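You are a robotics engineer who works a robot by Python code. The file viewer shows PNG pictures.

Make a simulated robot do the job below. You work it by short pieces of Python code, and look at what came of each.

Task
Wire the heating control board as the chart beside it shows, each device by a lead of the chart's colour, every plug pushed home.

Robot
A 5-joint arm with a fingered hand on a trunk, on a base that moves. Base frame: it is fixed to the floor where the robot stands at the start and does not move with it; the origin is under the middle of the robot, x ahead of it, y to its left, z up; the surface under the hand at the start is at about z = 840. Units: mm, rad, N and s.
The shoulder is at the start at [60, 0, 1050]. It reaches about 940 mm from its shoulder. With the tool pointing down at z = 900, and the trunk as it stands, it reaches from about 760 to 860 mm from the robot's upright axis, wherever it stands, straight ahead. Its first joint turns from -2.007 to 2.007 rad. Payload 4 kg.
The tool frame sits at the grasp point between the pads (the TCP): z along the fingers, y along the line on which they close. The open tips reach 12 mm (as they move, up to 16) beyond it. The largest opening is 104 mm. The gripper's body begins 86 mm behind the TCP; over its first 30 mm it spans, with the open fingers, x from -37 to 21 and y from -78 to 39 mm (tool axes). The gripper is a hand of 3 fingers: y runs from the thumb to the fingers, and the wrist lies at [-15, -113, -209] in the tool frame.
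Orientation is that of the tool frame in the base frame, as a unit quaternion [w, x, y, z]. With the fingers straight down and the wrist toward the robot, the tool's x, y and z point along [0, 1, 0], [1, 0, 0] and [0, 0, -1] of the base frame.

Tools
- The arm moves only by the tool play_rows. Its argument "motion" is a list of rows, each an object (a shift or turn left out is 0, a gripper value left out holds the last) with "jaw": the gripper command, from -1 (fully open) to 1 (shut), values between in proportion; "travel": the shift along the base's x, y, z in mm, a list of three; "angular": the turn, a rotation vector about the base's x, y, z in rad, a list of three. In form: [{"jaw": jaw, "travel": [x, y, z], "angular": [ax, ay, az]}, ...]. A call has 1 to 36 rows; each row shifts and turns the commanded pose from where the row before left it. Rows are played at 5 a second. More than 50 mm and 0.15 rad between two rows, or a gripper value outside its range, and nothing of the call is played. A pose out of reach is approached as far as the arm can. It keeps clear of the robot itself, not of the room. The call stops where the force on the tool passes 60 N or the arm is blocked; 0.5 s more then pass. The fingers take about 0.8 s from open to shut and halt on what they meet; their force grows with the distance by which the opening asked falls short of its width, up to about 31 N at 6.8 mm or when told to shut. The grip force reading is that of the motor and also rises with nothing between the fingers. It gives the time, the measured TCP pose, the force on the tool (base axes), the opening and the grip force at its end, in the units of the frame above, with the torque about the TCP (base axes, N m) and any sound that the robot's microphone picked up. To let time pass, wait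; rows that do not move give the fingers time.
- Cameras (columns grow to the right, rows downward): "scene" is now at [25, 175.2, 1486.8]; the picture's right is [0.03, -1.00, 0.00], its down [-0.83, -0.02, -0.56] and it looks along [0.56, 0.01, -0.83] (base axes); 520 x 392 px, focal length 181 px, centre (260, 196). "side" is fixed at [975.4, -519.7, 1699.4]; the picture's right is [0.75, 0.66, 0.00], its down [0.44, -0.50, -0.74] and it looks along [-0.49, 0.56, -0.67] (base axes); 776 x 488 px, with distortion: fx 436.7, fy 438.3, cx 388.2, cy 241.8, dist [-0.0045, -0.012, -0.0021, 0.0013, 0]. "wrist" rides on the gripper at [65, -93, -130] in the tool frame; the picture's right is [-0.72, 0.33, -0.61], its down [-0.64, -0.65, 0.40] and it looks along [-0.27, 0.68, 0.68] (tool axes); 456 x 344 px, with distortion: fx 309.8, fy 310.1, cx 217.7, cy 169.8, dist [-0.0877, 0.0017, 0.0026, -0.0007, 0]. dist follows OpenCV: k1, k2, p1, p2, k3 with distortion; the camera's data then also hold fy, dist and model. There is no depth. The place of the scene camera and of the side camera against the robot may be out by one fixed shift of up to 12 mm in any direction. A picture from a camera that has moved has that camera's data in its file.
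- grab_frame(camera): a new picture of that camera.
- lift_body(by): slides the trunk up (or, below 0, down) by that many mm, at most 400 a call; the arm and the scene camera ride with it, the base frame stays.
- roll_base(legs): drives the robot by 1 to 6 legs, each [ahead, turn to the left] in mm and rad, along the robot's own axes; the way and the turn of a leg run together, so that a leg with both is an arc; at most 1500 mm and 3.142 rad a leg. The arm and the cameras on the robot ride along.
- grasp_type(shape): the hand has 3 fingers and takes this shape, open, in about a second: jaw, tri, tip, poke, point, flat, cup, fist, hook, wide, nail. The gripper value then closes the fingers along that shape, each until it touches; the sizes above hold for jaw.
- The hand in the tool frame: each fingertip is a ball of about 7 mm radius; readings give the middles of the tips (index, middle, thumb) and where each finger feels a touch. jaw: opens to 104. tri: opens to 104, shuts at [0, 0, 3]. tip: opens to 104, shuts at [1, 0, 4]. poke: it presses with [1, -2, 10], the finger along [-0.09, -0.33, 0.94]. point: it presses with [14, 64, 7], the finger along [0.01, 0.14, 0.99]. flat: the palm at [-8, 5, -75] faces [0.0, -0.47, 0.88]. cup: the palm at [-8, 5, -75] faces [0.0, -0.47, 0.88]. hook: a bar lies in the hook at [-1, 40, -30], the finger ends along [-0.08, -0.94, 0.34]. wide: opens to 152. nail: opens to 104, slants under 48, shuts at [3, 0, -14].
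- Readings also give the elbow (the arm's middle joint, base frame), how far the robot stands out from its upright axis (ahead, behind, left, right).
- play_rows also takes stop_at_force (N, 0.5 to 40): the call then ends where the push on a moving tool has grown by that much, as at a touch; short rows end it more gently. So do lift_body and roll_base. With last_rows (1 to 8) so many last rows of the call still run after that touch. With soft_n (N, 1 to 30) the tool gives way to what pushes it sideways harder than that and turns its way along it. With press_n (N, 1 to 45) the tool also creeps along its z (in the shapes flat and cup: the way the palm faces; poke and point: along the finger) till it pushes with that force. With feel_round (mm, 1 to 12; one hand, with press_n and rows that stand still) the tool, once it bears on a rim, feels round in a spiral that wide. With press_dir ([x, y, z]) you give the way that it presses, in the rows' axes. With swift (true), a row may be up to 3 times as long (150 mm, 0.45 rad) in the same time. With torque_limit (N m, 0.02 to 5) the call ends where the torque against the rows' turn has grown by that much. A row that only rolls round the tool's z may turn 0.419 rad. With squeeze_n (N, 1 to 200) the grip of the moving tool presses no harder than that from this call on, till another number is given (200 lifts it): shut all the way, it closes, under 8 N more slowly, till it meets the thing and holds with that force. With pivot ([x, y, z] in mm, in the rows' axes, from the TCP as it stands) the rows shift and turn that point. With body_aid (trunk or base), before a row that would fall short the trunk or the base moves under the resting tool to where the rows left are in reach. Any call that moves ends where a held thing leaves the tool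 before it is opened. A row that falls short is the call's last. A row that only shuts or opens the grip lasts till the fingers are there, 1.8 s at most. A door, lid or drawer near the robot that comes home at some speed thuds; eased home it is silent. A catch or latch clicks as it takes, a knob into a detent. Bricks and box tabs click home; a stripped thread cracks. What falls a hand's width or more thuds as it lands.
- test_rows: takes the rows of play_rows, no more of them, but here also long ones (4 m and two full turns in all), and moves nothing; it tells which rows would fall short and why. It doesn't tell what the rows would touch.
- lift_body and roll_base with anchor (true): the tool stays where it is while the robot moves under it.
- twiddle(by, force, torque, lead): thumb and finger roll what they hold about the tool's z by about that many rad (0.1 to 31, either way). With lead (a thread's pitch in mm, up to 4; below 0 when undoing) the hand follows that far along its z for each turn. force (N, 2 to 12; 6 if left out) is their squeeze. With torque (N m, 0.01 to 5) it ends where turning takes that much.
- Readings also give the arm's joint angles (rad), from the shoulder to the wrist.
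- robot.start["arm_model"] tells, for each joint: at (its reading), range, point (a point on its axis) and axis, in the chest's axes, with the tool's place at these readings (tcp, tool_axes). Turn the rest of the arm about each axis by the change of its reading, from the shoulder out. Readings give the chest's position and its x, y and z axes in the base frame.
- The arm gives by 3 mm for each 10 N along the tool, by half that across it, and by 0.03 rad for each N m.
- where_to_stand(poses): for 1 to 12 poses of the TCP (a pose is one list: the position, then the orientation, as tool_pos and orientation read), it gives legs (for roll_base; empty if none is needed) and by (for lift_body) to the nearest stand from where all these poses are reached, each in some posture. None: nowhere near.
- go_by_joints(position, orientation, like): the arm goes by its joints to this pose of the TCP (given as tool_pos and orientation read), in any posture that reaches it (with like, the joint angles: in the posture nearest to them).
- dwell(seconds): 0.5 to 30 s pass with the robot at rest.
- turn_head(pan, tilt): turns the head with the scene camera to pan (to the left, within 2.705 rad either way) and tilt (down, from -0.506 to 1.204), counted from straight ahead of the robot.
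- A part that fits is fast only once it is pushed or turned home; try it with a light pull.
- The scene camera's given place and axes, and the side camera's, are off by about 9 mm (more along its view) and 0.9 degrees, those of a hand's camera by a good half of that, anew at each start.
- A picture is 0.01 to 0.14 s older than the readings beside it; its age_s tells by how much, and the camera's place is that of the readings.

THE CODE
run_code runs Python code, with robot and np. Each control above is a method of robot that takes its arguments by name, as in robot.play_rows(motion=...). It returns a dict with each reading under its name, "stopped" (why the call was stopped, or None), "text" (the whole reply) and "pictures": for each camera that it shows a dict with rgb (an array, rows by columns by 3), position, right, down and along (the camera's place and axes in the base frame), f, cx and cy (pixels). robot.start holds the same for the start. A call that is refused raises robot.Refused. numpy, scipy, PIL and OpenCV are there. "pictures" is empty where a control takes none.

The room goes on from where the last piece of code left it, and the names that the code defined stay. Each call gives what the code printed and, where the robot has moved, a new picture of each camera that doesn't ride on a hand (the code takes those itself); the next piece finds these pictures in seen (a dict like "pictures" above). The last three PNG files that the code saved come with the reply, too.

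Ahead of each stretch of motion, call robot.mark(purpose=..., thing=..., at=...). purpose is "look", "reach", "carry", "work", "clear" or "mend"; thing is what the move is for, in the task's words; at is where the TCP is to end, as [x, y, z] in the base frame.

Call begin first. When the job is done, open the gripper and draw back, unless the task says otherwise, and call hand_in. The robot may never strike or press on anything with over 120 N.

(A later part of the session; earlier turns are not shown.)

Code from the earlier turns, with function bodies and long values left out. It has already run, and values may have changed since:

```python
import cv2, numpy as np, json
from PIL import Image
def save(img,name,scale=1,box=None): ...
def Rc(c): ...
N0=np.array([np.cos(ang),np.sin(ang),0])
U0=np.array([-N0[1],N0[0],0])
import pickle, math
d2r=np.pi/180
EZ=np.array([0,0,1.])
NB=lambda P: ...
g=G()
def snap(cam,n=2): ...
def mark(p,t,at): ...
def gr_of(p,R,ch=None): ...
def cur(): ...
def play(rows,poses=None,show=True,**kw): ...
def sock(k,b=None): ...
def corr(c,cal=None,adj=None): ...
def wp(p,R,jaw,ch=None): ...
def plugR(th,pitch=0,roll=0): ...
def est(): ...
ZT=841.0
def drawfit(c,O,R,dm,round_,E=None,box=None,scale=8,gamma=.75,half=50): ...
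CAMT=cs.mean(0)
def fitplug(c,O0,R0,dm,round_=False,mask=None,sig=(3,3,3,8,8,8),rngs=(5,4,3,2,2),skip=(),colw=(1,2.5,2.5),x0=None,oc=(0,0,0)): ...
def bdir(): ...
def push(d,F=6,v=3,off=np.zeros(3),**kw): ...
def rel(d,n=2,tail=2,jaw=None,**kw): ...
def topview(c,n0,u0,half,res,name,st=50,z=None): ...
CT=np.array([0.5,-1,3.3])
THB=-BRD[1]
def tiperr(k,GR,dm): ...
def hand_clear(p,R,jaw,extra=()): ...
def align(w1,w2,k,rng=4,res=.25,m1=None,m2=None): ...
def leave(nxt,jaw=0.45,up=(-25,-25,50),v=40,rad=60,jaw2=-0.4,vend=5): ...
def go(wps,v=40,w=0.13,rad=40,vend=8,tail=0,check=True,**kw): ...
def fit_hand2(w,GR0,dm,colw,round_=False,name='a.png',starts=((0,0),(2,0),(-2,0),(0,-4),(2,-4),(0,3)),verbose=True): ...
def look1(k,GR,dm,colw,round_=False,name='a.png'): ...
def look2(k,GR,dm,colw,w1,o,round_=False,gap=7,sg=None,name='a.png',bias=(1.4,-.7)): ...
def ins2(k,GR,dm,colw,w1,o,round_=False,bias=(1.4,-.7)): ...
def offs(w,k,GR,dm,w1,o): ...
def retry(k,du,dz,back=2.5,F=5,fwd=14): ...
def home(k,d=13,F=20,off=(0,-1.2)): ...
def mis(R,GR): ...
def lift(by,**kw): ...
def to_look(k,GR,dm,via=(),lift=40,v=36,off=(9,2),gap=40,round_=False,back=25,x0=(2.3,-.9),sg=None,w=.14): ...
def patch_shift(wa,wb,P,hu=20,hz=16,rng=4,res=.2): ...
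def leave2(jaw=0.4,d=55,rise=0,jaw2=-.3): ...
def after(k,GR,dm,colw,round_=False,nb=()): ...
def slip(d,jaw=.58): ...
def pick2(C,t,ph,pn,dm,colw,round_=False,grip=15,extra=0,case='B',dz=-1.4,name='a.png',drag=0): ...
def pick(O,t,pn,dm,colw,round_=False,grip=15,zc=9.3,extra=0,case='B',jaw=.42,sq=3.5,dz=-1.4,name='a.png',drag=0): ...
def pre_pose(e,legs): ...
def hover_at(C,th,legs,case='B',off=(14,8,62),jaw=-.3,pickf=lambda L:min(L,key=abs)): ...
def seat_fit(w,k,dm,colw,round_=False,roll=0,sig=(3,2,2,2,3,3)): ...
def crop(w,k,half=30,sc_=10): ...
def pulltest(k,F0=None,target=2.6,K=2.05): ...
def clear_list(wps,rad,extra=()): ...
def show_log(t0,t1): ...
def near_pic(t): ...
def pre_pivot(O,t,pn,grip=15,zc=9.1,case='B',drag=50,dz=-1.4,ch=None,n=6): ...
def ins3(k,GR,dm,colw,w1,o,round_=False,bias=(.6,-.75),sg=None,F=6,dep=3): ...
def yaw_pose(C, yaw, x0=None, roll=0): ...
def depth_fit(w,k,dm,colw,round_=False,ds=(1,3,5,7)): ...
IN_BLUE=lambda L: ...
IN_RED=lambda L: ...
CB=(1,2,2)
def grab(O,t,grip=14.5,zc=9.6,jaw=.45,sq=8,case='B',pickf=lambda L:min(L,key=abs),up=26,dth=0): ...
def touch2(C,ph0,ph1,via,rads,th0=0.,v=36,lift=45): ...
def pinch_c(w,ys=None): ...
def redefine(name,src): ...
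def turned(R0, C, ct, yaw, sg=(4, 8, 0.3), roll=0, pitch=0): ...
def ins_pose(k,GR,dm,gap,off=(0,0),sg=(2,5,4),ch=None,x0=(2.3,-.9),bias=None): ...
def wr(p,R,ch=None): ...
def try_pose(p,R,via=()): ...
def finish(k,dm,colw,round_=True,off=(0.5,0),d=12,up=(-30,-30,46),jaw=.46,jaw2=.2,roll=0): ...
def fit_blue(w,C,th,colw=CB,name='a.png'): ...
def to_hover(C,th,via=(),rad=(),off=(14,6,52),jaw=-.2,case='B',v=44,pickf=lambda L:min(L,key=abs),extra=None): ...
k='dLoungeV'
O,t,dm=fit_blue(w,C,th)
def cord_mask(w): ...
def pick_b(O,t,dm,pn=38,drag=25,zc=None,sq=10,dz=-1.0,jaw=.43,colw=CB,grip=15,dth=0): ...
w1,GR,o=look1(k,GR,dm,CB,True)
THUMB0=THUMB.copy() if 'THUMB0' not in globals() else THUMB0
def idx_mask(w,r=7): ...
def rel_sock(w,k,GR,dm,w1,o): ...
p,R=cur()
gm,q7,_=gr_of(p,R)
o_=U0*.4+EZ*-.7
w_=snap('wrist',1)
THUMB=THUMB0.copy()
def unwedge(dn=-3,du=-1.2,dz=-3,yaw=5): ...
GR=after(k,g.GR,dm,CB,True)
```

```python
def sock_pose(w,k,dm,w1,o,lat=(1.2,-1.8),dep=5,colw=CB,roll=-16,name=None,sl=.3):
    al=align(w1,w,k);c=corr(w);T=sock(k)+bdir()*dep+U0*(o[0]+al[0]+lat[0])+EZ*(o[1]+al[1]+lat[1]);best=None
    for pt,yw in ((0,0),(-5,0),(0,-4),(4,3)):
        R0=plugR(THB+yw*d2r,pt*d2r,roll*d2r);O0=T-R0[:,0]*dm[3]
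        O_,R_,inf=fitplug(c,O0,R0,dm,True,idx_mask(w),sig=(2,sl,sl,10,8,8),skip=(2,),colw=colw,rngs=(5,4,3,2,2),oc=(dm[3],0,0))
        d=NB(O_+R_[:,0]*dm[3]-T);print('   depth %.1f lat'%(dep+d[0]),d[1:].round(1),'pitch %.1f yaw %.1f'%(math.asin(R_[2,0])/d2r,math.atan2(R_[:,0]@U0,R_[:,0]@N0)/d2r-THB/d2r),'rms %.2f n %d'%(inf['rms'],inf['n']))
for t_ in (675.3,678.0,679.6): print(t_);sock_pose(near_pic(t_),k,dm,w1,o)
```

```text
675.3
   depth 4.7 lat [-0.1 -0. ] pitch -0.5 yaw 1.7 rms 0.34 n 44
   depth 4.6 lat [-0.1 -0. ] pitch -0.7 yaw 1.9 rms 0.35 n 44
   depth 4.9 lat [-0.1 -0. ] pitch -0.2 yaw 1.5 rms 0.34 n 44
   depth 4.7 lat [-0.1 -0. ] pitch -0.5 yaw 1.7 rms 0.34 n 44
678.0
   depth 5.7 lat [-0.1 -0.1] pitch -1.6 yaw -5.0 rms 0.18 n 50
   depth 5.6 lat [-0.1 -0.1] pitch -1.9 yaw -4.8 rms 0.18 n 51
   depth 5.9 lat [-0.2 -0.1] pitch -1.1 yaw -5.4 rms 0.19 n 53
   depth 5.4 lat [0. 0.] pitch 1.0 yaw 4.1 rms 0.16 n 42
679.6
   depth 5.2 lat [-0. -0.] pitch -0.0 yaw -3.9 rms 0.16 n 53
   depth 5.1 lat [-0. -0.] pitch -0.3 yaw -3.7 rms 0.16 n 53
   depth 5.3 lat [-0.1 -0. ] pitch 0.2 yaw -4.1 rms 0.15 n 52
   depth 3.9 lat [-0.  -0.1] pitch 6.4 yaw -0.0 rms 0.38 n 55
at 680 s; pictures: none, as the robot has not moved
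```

```python
s=unwedge(dn=-3.5,du=-1.0,dz=2.6,yaw=3)
w_=snap('wrist',1);sock_pose(w_,k,dm,w1,o)
if not s:
    r=push(10,16,v=3);s='snap' in r['text'];print(s,NB(np.array(g.r['torque'])),g.r['fingertips']);w_=snap('wrist',1);sock_pose(w_,k,dm,w1,o,dep=9 if s else 5)
```

```text
turn roll,pitch,yaw [-0.6  2.3  3. ]
clear (8.4, 'dev', array([  0., -14.,   3.]))
t 680.5 stop: None | tcp nuz [ 721.6  258.6 1050.7] F nuz [-6.5  3.   0.3] w 4.0 gf 30.9 | base [ 156.9 -192.2 1293.5] -31.4 q [-1.344  0.923  1.401  0.148 -1.211]
   >> touch: [[1.0, 8.3, 3.8], -, [5.5, -6.7, 2.4]] | joints allow a turn about the tool's z of: [0.0, 0.0]
   err nuz [ 3.4  0.4 -1. ] rot [-0.06  0.02 -0.21]
[0.027 0.109 0.08 ] [[0.8, 10.3, 3.7], [-8.5, -1.8, -59.3], [5.9, -9.3, 2.4]]
   depth 5.0 lat [-0.1 -0. ] pitch 0.4 yaw -1.8 rms 0.19 n 56
   depth 4.8 lat [-0.1 -0. ] pitch 0.2 yaw -1.6 rms 0.19 n 56
   depth 5.0 lat [-0.1 -0. ] pitch 0.5 yaw -1.9 rms 0.18 n 56
   depth 3.3 lat [-0.  -0.1] pitch 10.0 yaw -0.1 rms 0.34 n 58
t 682.5 stop: None | tcp nuz [ 723.2  257.6 1050.8] F nuz [-21.    4.8   0.2] w 3.9 gf 31.0 | base [ 155.9 -192.7 1293.9] -31.4 q [-1.339  0.935  1.374  0.175 -1.211]
   >> touch: [[0.5, 8.3, 4.8], -, [6.5, -4.8, 1.8]] | joints allow a turn about the tool's z of: [0.0, 0.0]
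   err nuz [-6.7 -0.6 -0.4] rot [-0.47  0.28  0.41]
False [-0.006  0.134  0.07 ] [[0.8, 10.3, 3.7], [-8.5, -1.8, -59.3], [8.0, -7.7, 1.4]]
   depth 5.4 lat [-0.  0.] pitch 0.2 yaw -3.2 rms 0.16 n 58
   depth 5.3 lat [-0. -0.] pitch -0.1 yaw -3.0 rms 0.18 n 59
   depth 5.5 lat [-0.  0.] pitch 0.4 yaw -3.4 rms 0.16 n 57
   depth 4.9 lat [-0. -0.] pitch 6.9 yaw 3.7 rms 0.15 n 58
at 683 s; pictures: scene, side
```

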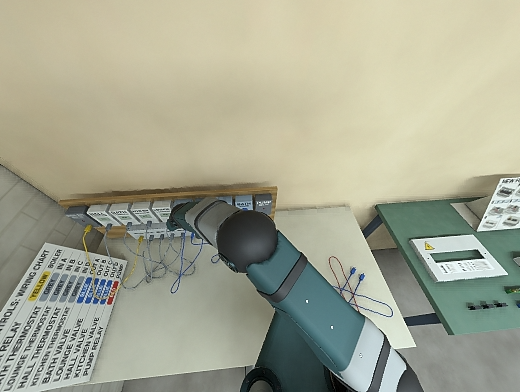

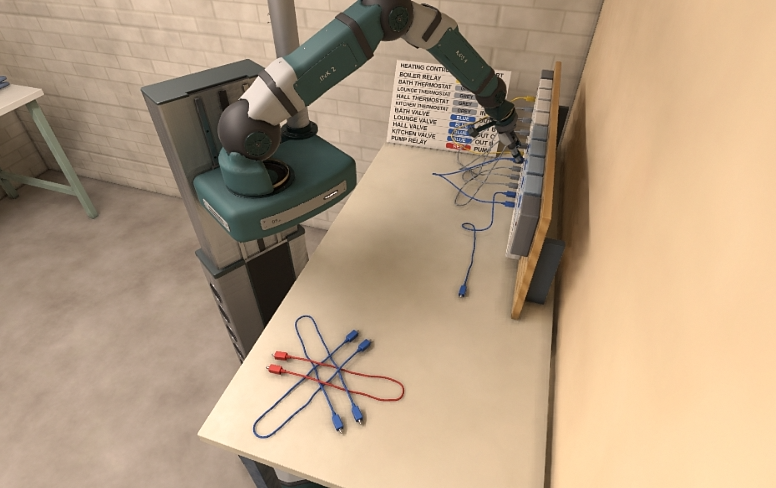

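```python
def rock(du,dz=0,dn=0,n=3):
    mark('work',g.thing,cur()[0]+bdir()*4)
    r=rel(U0*du+EZ*dz+bdir()*dn,n,1);F=NB(np.array(r['contact_force']));T=NB(np.array(r['torque']))*1e3;x=(sock(k)-cur()[0])@bdir()
    print('   line at mouth u,z',np.round([(T[2]-x*F[1])/-F[0],(T[1]+x*F[2])/F[0]]+NB(cur()[0]-sock(k))[1:],1),r['fingertips']);return 'snap' in r['text']
s=rock(-3,0,-2);print(s)
w_=snap('wrist',1);sock_pose(w_,k,dm,w1,o,dep=9 if s else 5);save(w_['rgb'][150:300,150:300],'a.png',6)
```

```text
t 683.8 stop: None | tcp nuz [ 724.   258.2 1051.5] F nuz [-18.1   9.1   0.8] w 3.3 gf 30.8 | base [ 157.  -192.3 1293. ] -31.4 q [-1.339  0.93   1.384  0.164 -1.213]
   >> touch: [[1.1, 8.8, 5.3], -, [6.1, -4.7, 2.8]] | joints allow a turn about the tool's z of: [0.0, 0.0]
   line at mouth u,z [ 4.2 -0.1] [[1.1, 11.1, 4.8], [-8.5, -1.8, -59.3], [7.9, -7.4, 2.3]]
False
   depth 5.1 lat [-0.1 -0.1] pitch 1.1 yaw -2.6 rms 0.20 n 65
   depth 5.1 lat [-0.1 -0.1] pitch 1.1 yaw -2.5 rms 0.20 n 65
   depth 5.3 lat [-0.2 -0.1] pitch 1.5 yaw -3.0 rms 0.19 n 65
   depth 6.1 lat [0.  0.1] pitch -1.4 yaw 7.9 rms 0.29 n 36
at 684 s; pictures: scene, side, a.png
```

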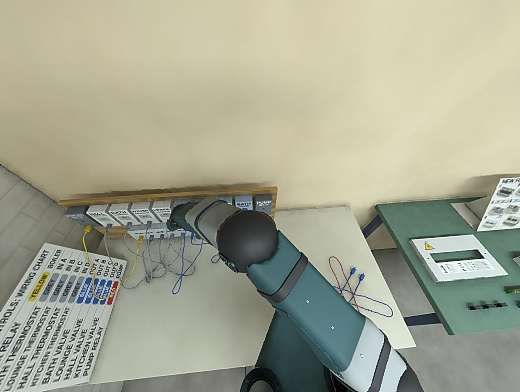

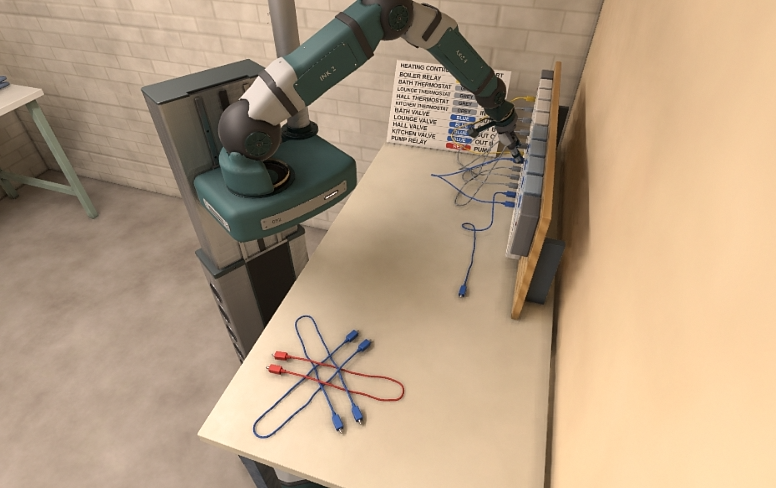

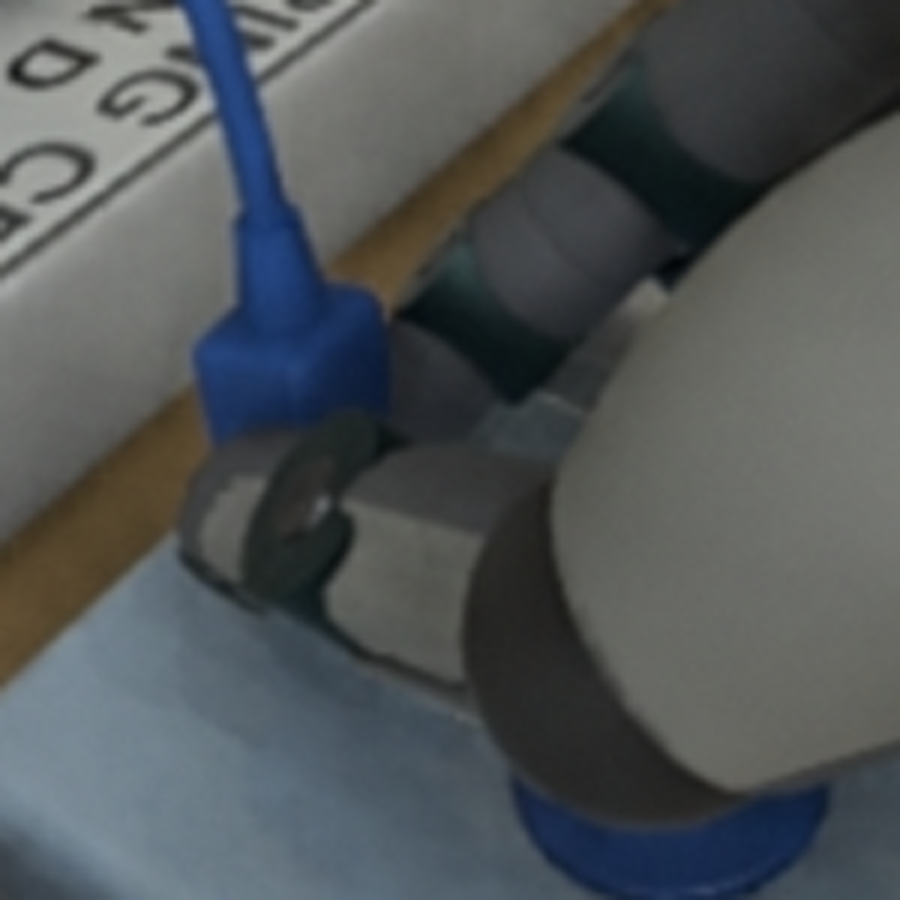

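```python
s=rock(1.5,0,-10,n=5);print(s)
w_=snap('wrist',1);sock_pose(w_,k,dm,w1,o,dep=9 if s else 5);save(w_['rgb'][150:300,150:300],'a.png',6)
```

```text
t 685.8 stop: None | tcp nuz [ 721.2  257.5 1051.9] F nuz [0.2 2.7 2.5] w 3.2 gf 30.8 | base [ 159.3 -192.5 1292.9] -31.5 q [-1.344  0.922  1.405  0.143 -1.213]
   >> touch: [[0.8, 9.1, 4.8], -, [6.1, -5.1, 1.6]] | joints allow a turn about the tool's z of: [0.0, 0.0]
   line at mouth u,z [ 30.6 327.1] [[1.1, 11.1, 4.8], [-8.5, -1.8, -59.3], [6.2, -9.0, 2.4]]
False
   depth 4.7 lat [-0.1 -0.1] pitch 1.4 yaw -1.2 rms 0.26 n 60
   depth 4.7 lat [-0.1 -0.1] pitch 1.3 yaw -1.1 rms 0.27 n 60
   depth 4.9 lat [-0.1 -0.1] pitch 1.8 yaw -1.5 rms 0.26 n 61
   depth 4.6 lat [-0.1 -0.1] pitch 1.1 yaw -1.0 rms 0.26 n 60
at 686 s; pictures: scene, side, a.png
```

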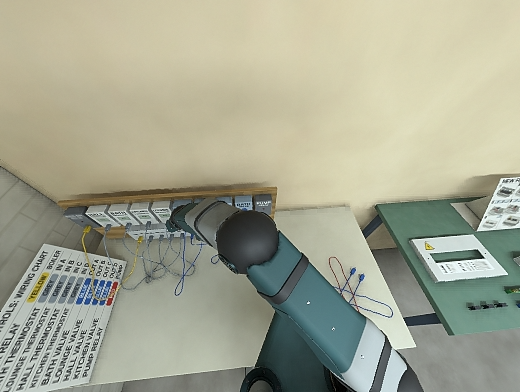

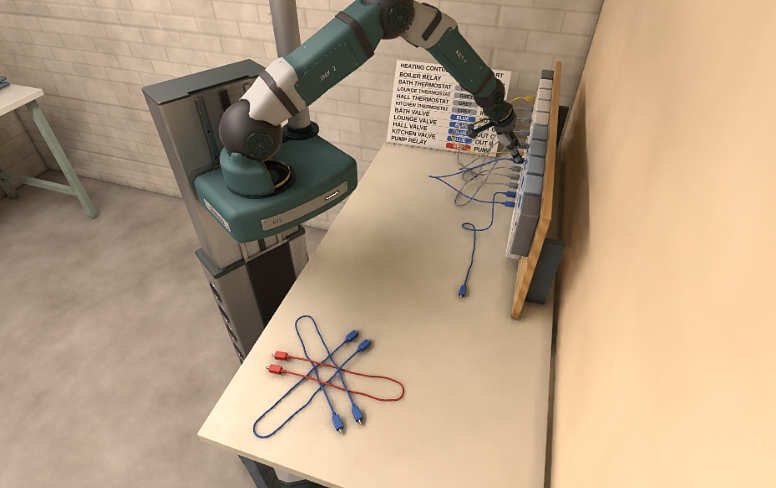

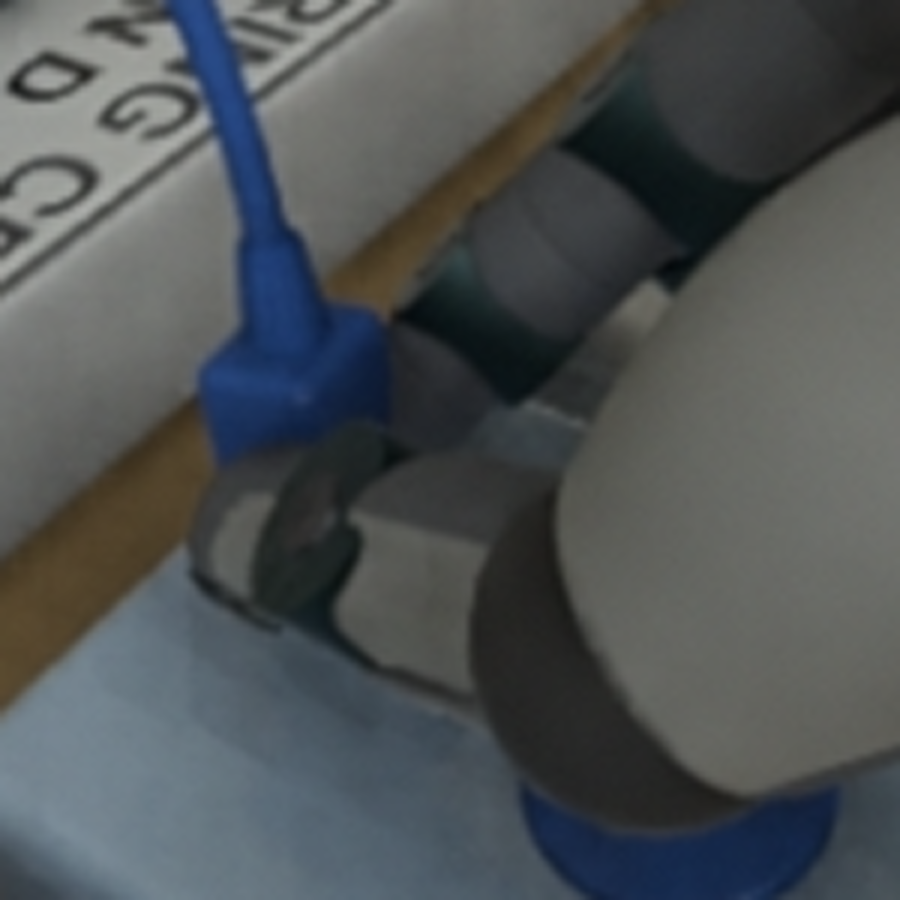

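```python
def hand_ang(R=None):
    R=cur()[1] if R is None else R;return round(math.atan2(-(R[:,1]@N0),R[:,1]@U0)/d2r-THB/d2r,1),round(math.asin(R[2,1])/d2r,1)
print(hand_ang());mark('mend',g.thing,cur()[0])
rel(U0*1.2+EZ*1.0,1,0,show=False)
play([{'jaw':.52}]);g.cmd=None
w_=snap('wrist',2);save(w_['rgb'][150:320,150:300],'b.png',6)
def open_fit(w,k,dm,roll,dep=-5,colw=CB,name='a.png'):
    c=corr(w);M2=np.zeros_like(THUMB);M2[256:,180:]=1
    O_,R_,inf=fitplug(c,sock(k)+bdir()*dep+EZ*1,plugR(THB,0,roll*d2r),dm,True,M2,sig=(3,1.5,1.5,12,5,5),skip=(2,),colw=colw,rngs=(6,5,3,2,2))
    Image.fromarray(drawfit(c,O_,R_,dm,True,inf['E'])).save(name)
    Rt=Rc(w).T@CAMT[3:].reshape(3,3);pt=w['position']-Rt@CAMT[:3];pz=R_.T@(pt+Rt@CT-O_)
    print('front-socket',NB(O_-sock(k)).round(1),'roll %.1f pitch %.1f yaw %.1f'%(math.atan2(R_[2,1],R_[2,2])/d2r,math.asin(R_[2,0])/d2r,math.atan2(R_[:,0]@U0,R_[:,0]@N0)/d2r-THB/d2r),'rms %.2f n %d'%(inf['rms'],inf['n']),'pinch in plug',pz.round(1));return pz,O_,R_
pz,O_,R_=open_fit(w_,k,dm,-10)
```

```text
(np.float64(7.6), -17.3)
t 687.7 stop: None | tcp nuz [ 720.1  256.  1050.1] F nuz [0.1 0.8 1.3] w 26.5 gf 0.0 | base [ 159.3 -192.8 1292.8] -31.4 q [-1.342  0.922  1.408  0.141 -1.213]
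   >> mean force: [-0.01, 0.8, 0.41] | joints allow a turn about the tool's z of: [0.0, 0.0]
front-socket [-4.2 -0.4  0.9] roll -11.8 pitch 2.1 yaw -0.3 rms 0.39 n 88 pinch in plug [-8.7 -1.   2.2]
at 688 s; pictures: scene, side, b.png, a.png
```

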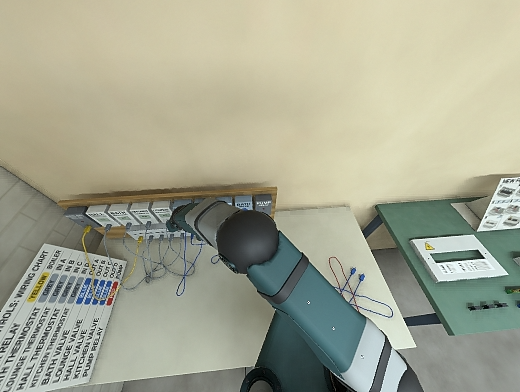

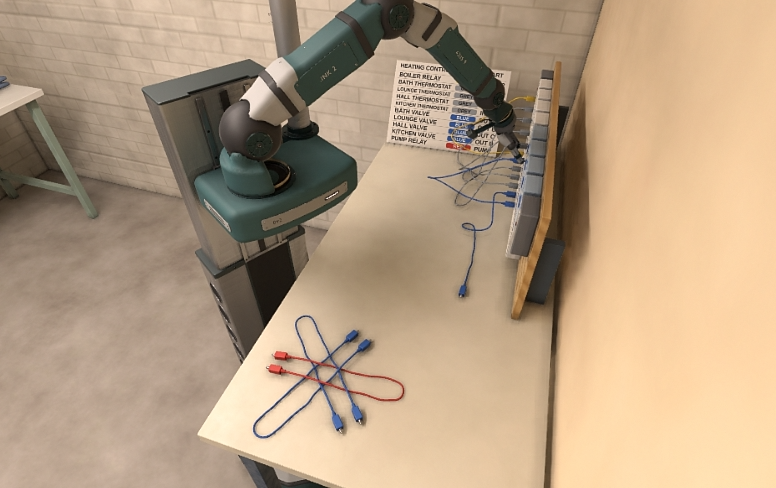

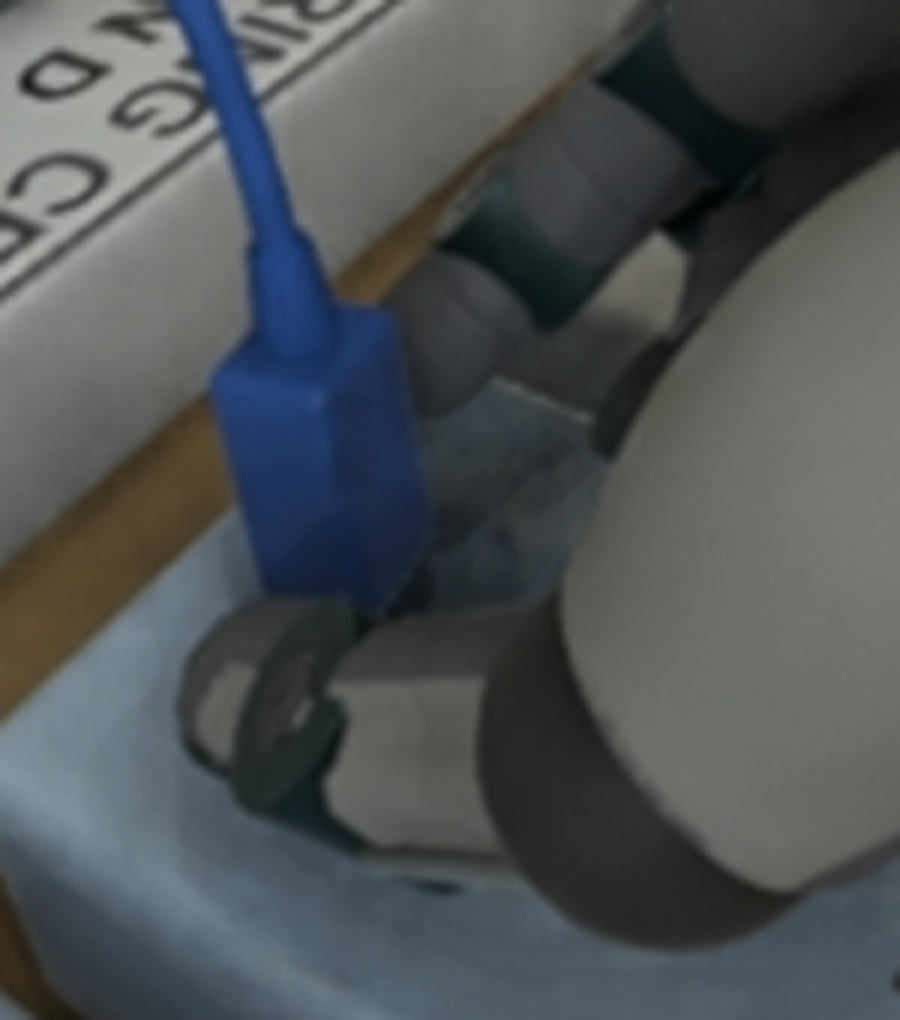

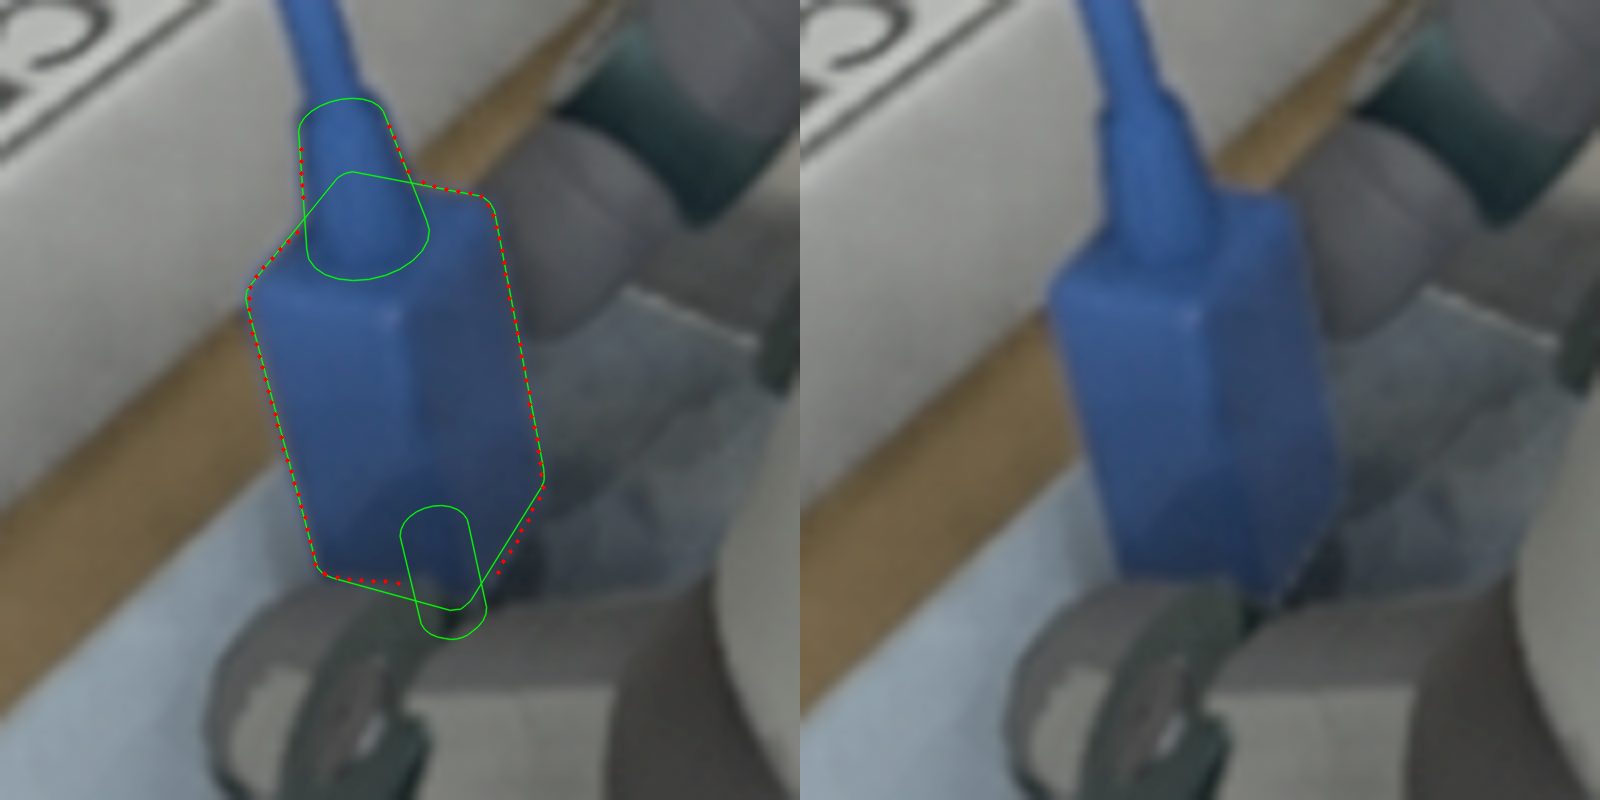

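```python
def repinch(pz,R_,want=(-14.5,0,0),yaw=0,sq=20):
    p,R=cur();g.cmd=None;d=R_@(np.array(want)-pz);p2,R2=turned(R,p+R@CT+d,CT,yaw)
    go([wp(p2,R2,g.jaw)],v=8,w=.05,vend=3,tail=1);play([{'jaw':1}],squeeze_n=sq);print(hand_ang(),g.r['fingertips'])
def home2(d=11,yaw=4,off=(0,0),F=18):
    mark('work',g.thing,cur()[0]+bdir()*4)
    p,R=est();C=p+R@CT;p1,R1=turned(R,C+bdir()*2.5,CT,yaw);e=wp(p1,R1,1)
    r=go([e,(p1+bdir()*(d-2.5)+U0*off[0]+EZ*off[1],)+e[1:]],v=3,w=.035,vend=3,rad=.5,stop_at_force=F)
    print('   T',NB(np.array(r['torque'])),r['fingertips']);return 'snap' in r['text']
repinch(pz,R_,yaw=-3)
s=home2();print(s)
w_=snap('wrist',1);sock_pose(w_,k,dm,w1,o,dep=9 if s else 5,roll=-12)
```

```text
turn roll,pitch,yaw [ 0.6 -2.9 -3. ]
t 688.7 stop: None | tcp nuz [ 717.1  256.3 1048.4] F nuz [-0.   0.2  1.1] w 25.4 gf 0.0 | base [ 159.3 -192.7 1292.8] -31.4 q [-1.346  0.929  1.386  0.187 -1.147]
   >> joints allow a turn about the tool's z of: [0.0, 0.0]
   err nuz [ 2.4 -0.4  0.7] rot [-0.2  -0.1   0.13]
t 690.2 stop: None | tcp nuz [ 716.9  256.5 1048.3] F nuz [ 1.  -0.5  0.7] w 9.1 gf 19.8 | base [ 159.3 -192.7 1292.8] -31.4 q [-1.346  0.929  1.386  0.187 -1.147]
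   >> mean force: [-0.06, 0.28, -0.14] | touch: [[1.2, 6.2, 4.6], -, [0.6, -9.4, 2.1]] | joints allow a turn about the tool's z of: [0.0, 0.0]
(np.float64(5.6), -16.5) [[0.4, 9.9, 4.2], [-7.9, -2.5, -52.4], [0.4, -14.0, 2.1]]
  turn roll,pitch,yaw [-0.9  3.4  4. ]
t 692.0 stop: None | tcp nuz [ 723.   258.6 1048.3] F nuz [-9.7  0.7  0.3] w 9.0 gf 19.9 | base [ 156.1 -192.8 1292.9] -31.4 q [-1.342  0.934  1.395  0.148 -1.23 ]
   >> touch: [[1.3, 6.6, 4.7], -, [1.5, -8.7, 2.1]] | joints allow a turn about the tool's z of: [0.0, 0.0] | heard: snap
   err nuz [-3.5  2.2  0.5] rot [-0.35  0.23  0.17]
   T [-0.002  0.045 -0.01 ] [[0.4, 9.9, 4.2], [-7.4, -2.3, -58.8], [2.4, -13.7, 2.5]]
True
   depth 8.9 lat [0.1 0.1] pitch 1.2 yaw 2.6 rms 0.19 n 46
   depth 8.6 lat [0.1 0.1] pitch 0.8 yaw 3.0 rms 0.21 n 47
   depth 8.9 lat [0.1 0.1] pitch 1.1 yaw 2.7 rms 0.22 n 47
   depth 9.3 lat [0.2 0.2] pitch 1.7 yaw 2.2 rms 0.21 n 48
at 692 s; pictures: scene, side
```

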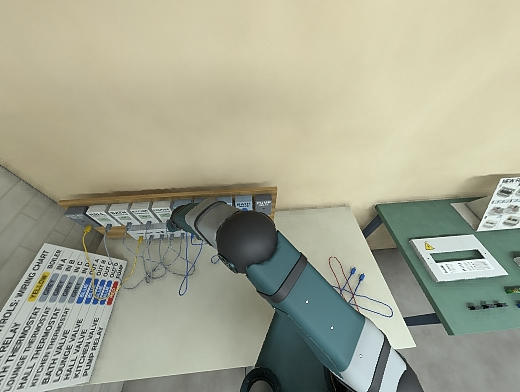

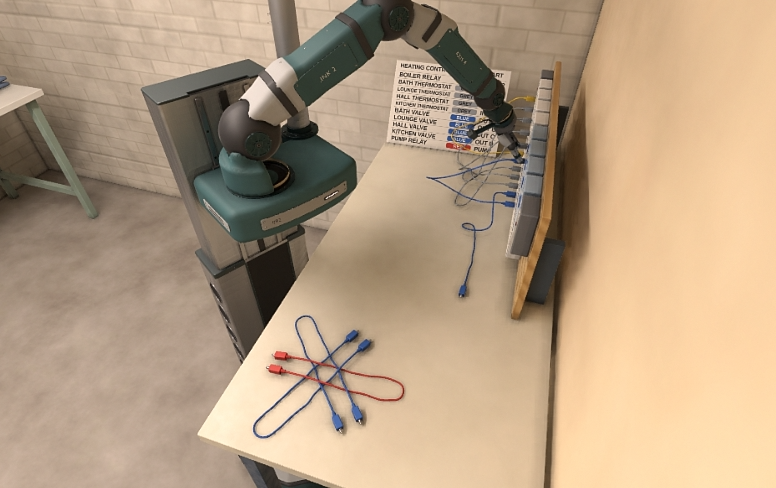

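```python
def after_snap(k,dm,colw,roll,up=(-35,-30,46),jaw=.46,jaw2=.2):
    pulltest(k,target=3.5,K=1.95)
    w=leave(True,jaw=jaw,jaw2=jaw2,up=up);Image.fromarray(seat_fit(w,k,dm,colw,True,roll=roll*d2r,sig=(3,2,2,12,3,3))).save('a.png');save(w['rgb'],'b.png',2);g.wl=w
after_snap(k,dm,CB,-12)
sd=snap('side',2);sc=snap('scene',2)
a=topview(sd,420,-400,220,.5,None,z=ZT+5);b=topview(sc,420,-400,220,.5,None,z=ZT+5);Image.fromarray(np.hstack([a,b])).save('c.png')
```

```text
t 693.8 stop: None | tcp nuz [ 721.3  257.2 1048.3] F nuz [ 0.6 -0.5  0.7] w 8.5 gf 20.0 | base [ 159.4 -192.5 1293.7] -31.4 q [-1.346  0.925  1.41   0.134 -1.225]
   >> mean force: [-0.05, 0.98, 0.16] | touch: [[1.3, 5.7, 3.8], -, [-0.3, -9.4, 1.9]] | joints allow a turn about the tool's z of: [0.0, 0.0]
   mean F nuz [0.36 0.91 0.16]
t 696.4 stop: None | tcp nuz [ 683.4  225.9 1094.6] F nuz [-0.3 -0.6 -0.2] w 41.7 gf 0.0 | base [ 159.2 -192.4 1293.6] -31.4 q [-1.353  0.726  1.641  0.103 -1.229]
   >> joints allow a turn about the tool's z of: [0.0, 0.0]
   err nuz [-2.3 -1.3  0.4] rot [-0.18  0.08  0.2 ]
dLoungeV offset [-0.8  0.4  1.6 -3.3 -3.4  0.6] rms 0.18
at 696 s; pictures: scene, side, a.png, b.png, c.png
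```

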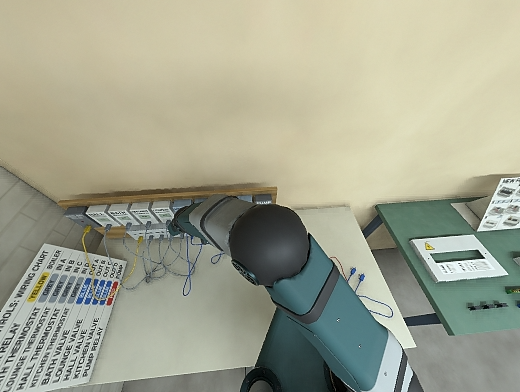

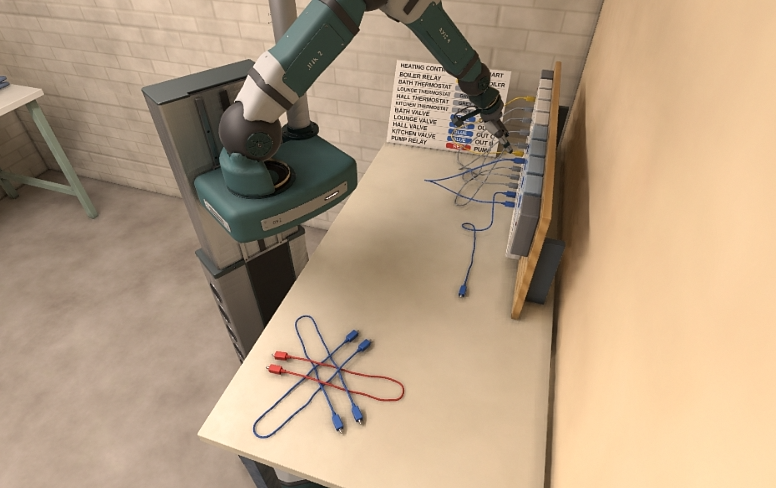

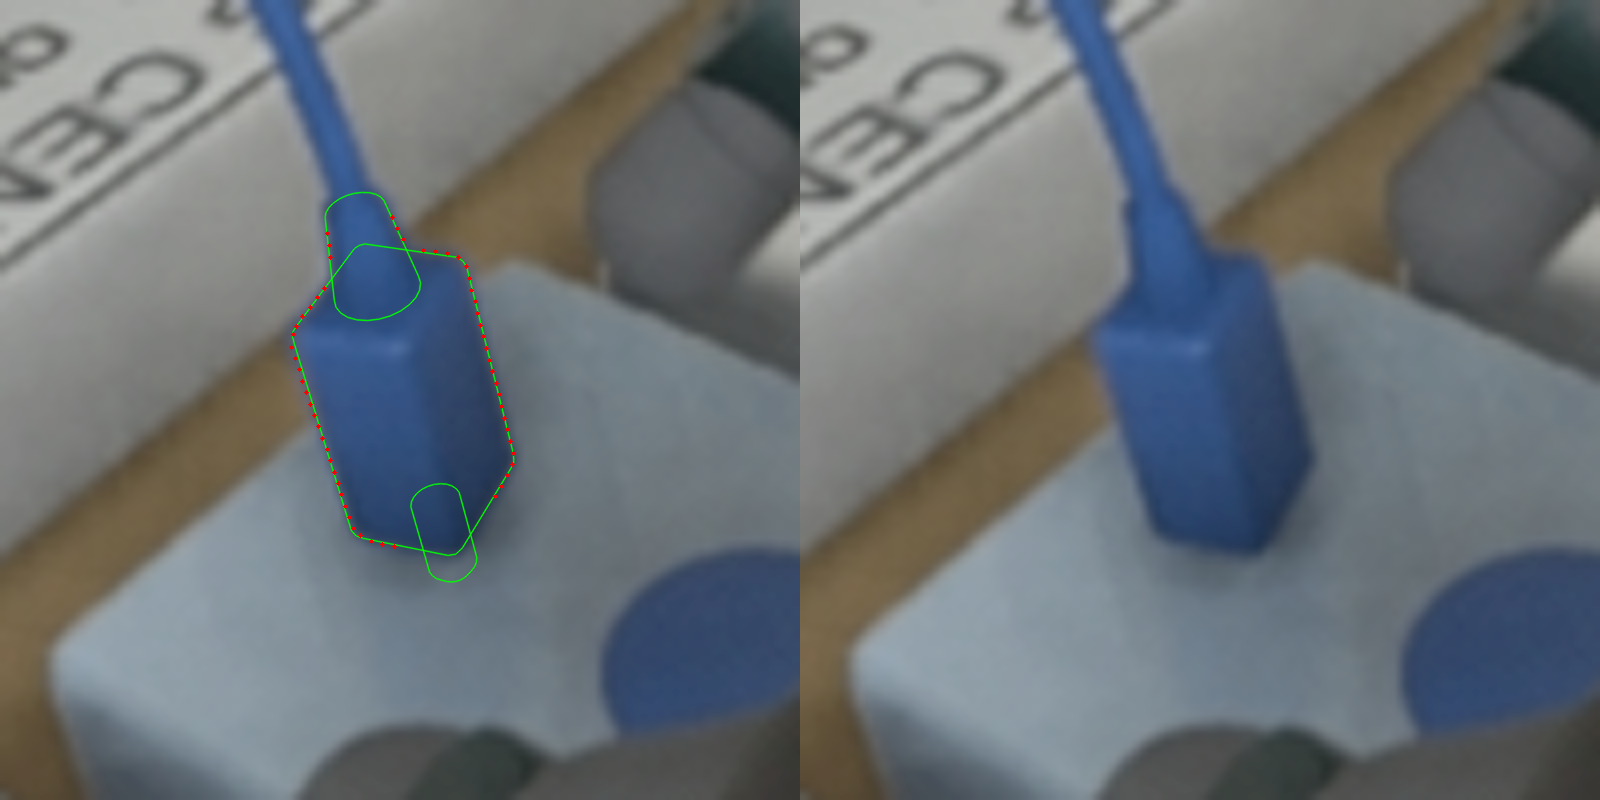

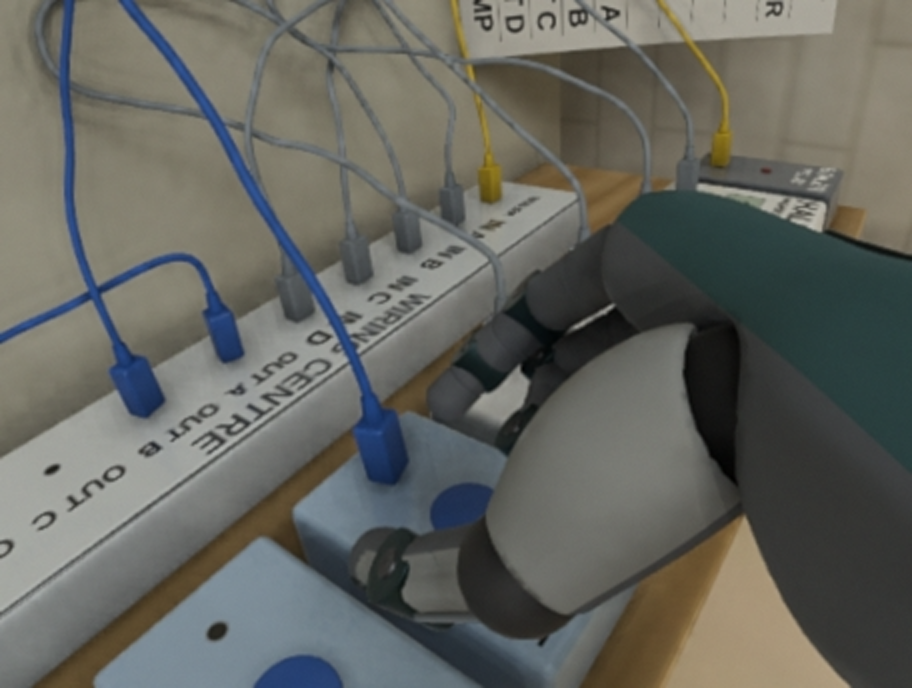

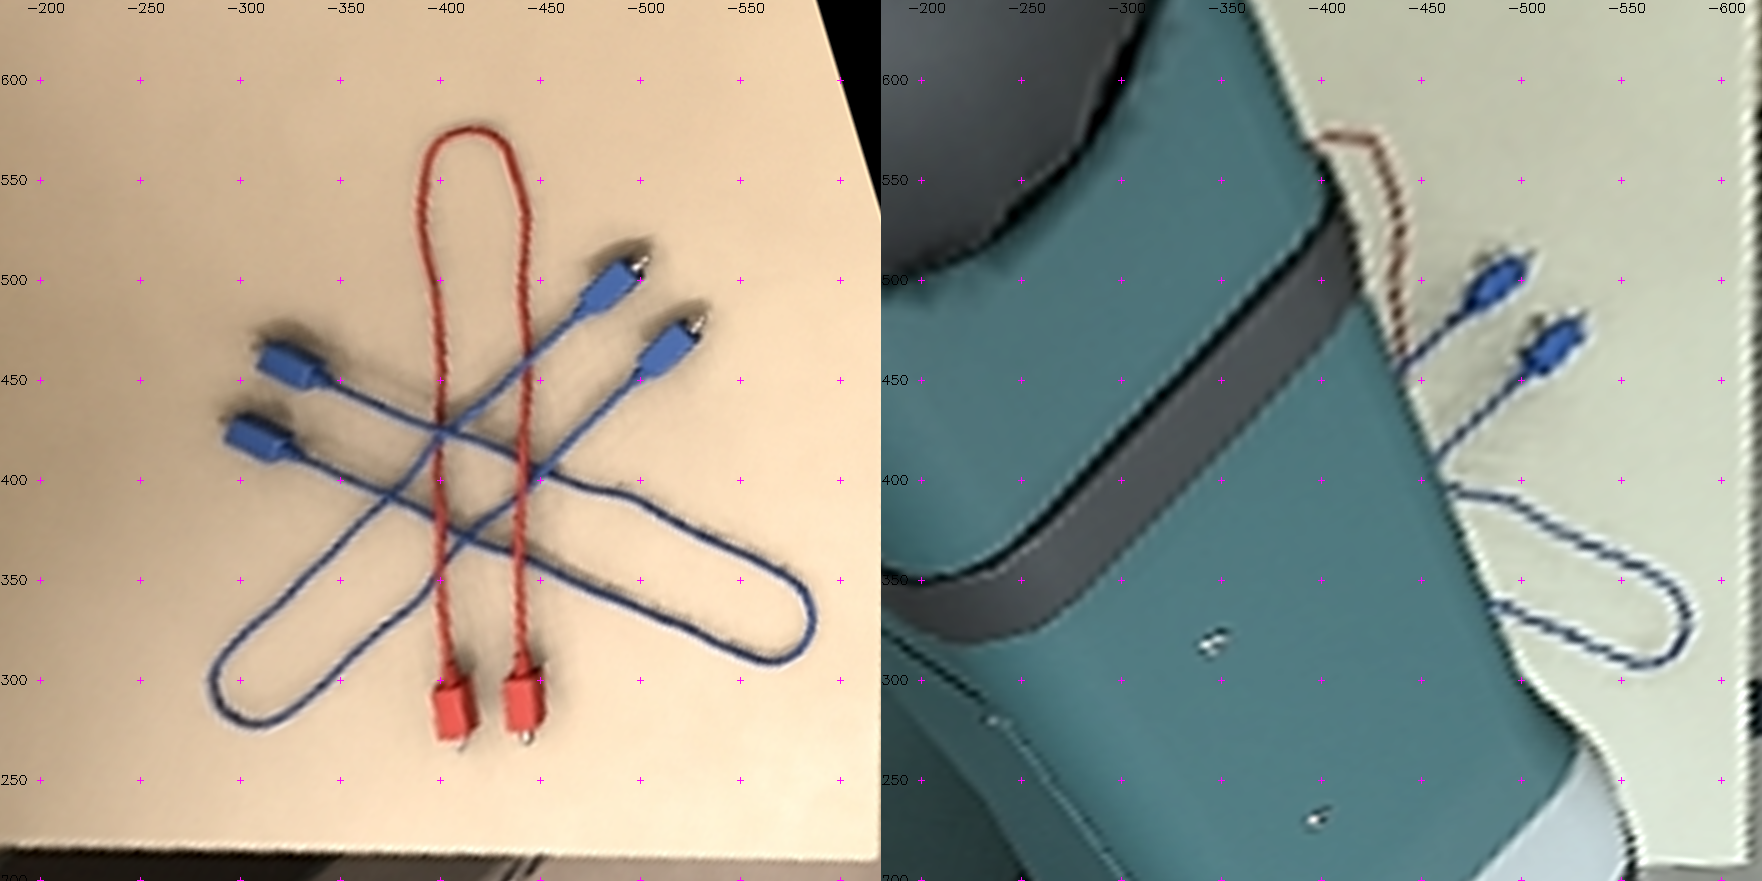

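```python
sd=snap('side',6)
a=topview(sd,400,-415,85,.19,None,z=ZT+4,st=1000)
L=[q for q in g.pics if q['cam']=='wrist' and 33<q['r']['time_s']<50];print([(q['id'],q['r']['time_s'],NB(q['position']).round()) for q in L])
b=topview(L[0],400,-415,85,.19,None,z=ZT+4,st=1000)
Image.fromarray(np.hstack([a,b])).save('a.png');save(L[0]['rgb'],'b.png',2)
```

```text
[(20, 39.2, array([ 421., -204., 1240.])), (21, 43.1, array([ 597., -336., 1019.])), (22, 44.5, array([ 600., -347.,  960.])), (23, 48.7, array([ 599., -349.,  957.]))]
at 696 s; pictures: a.png, b.png
```

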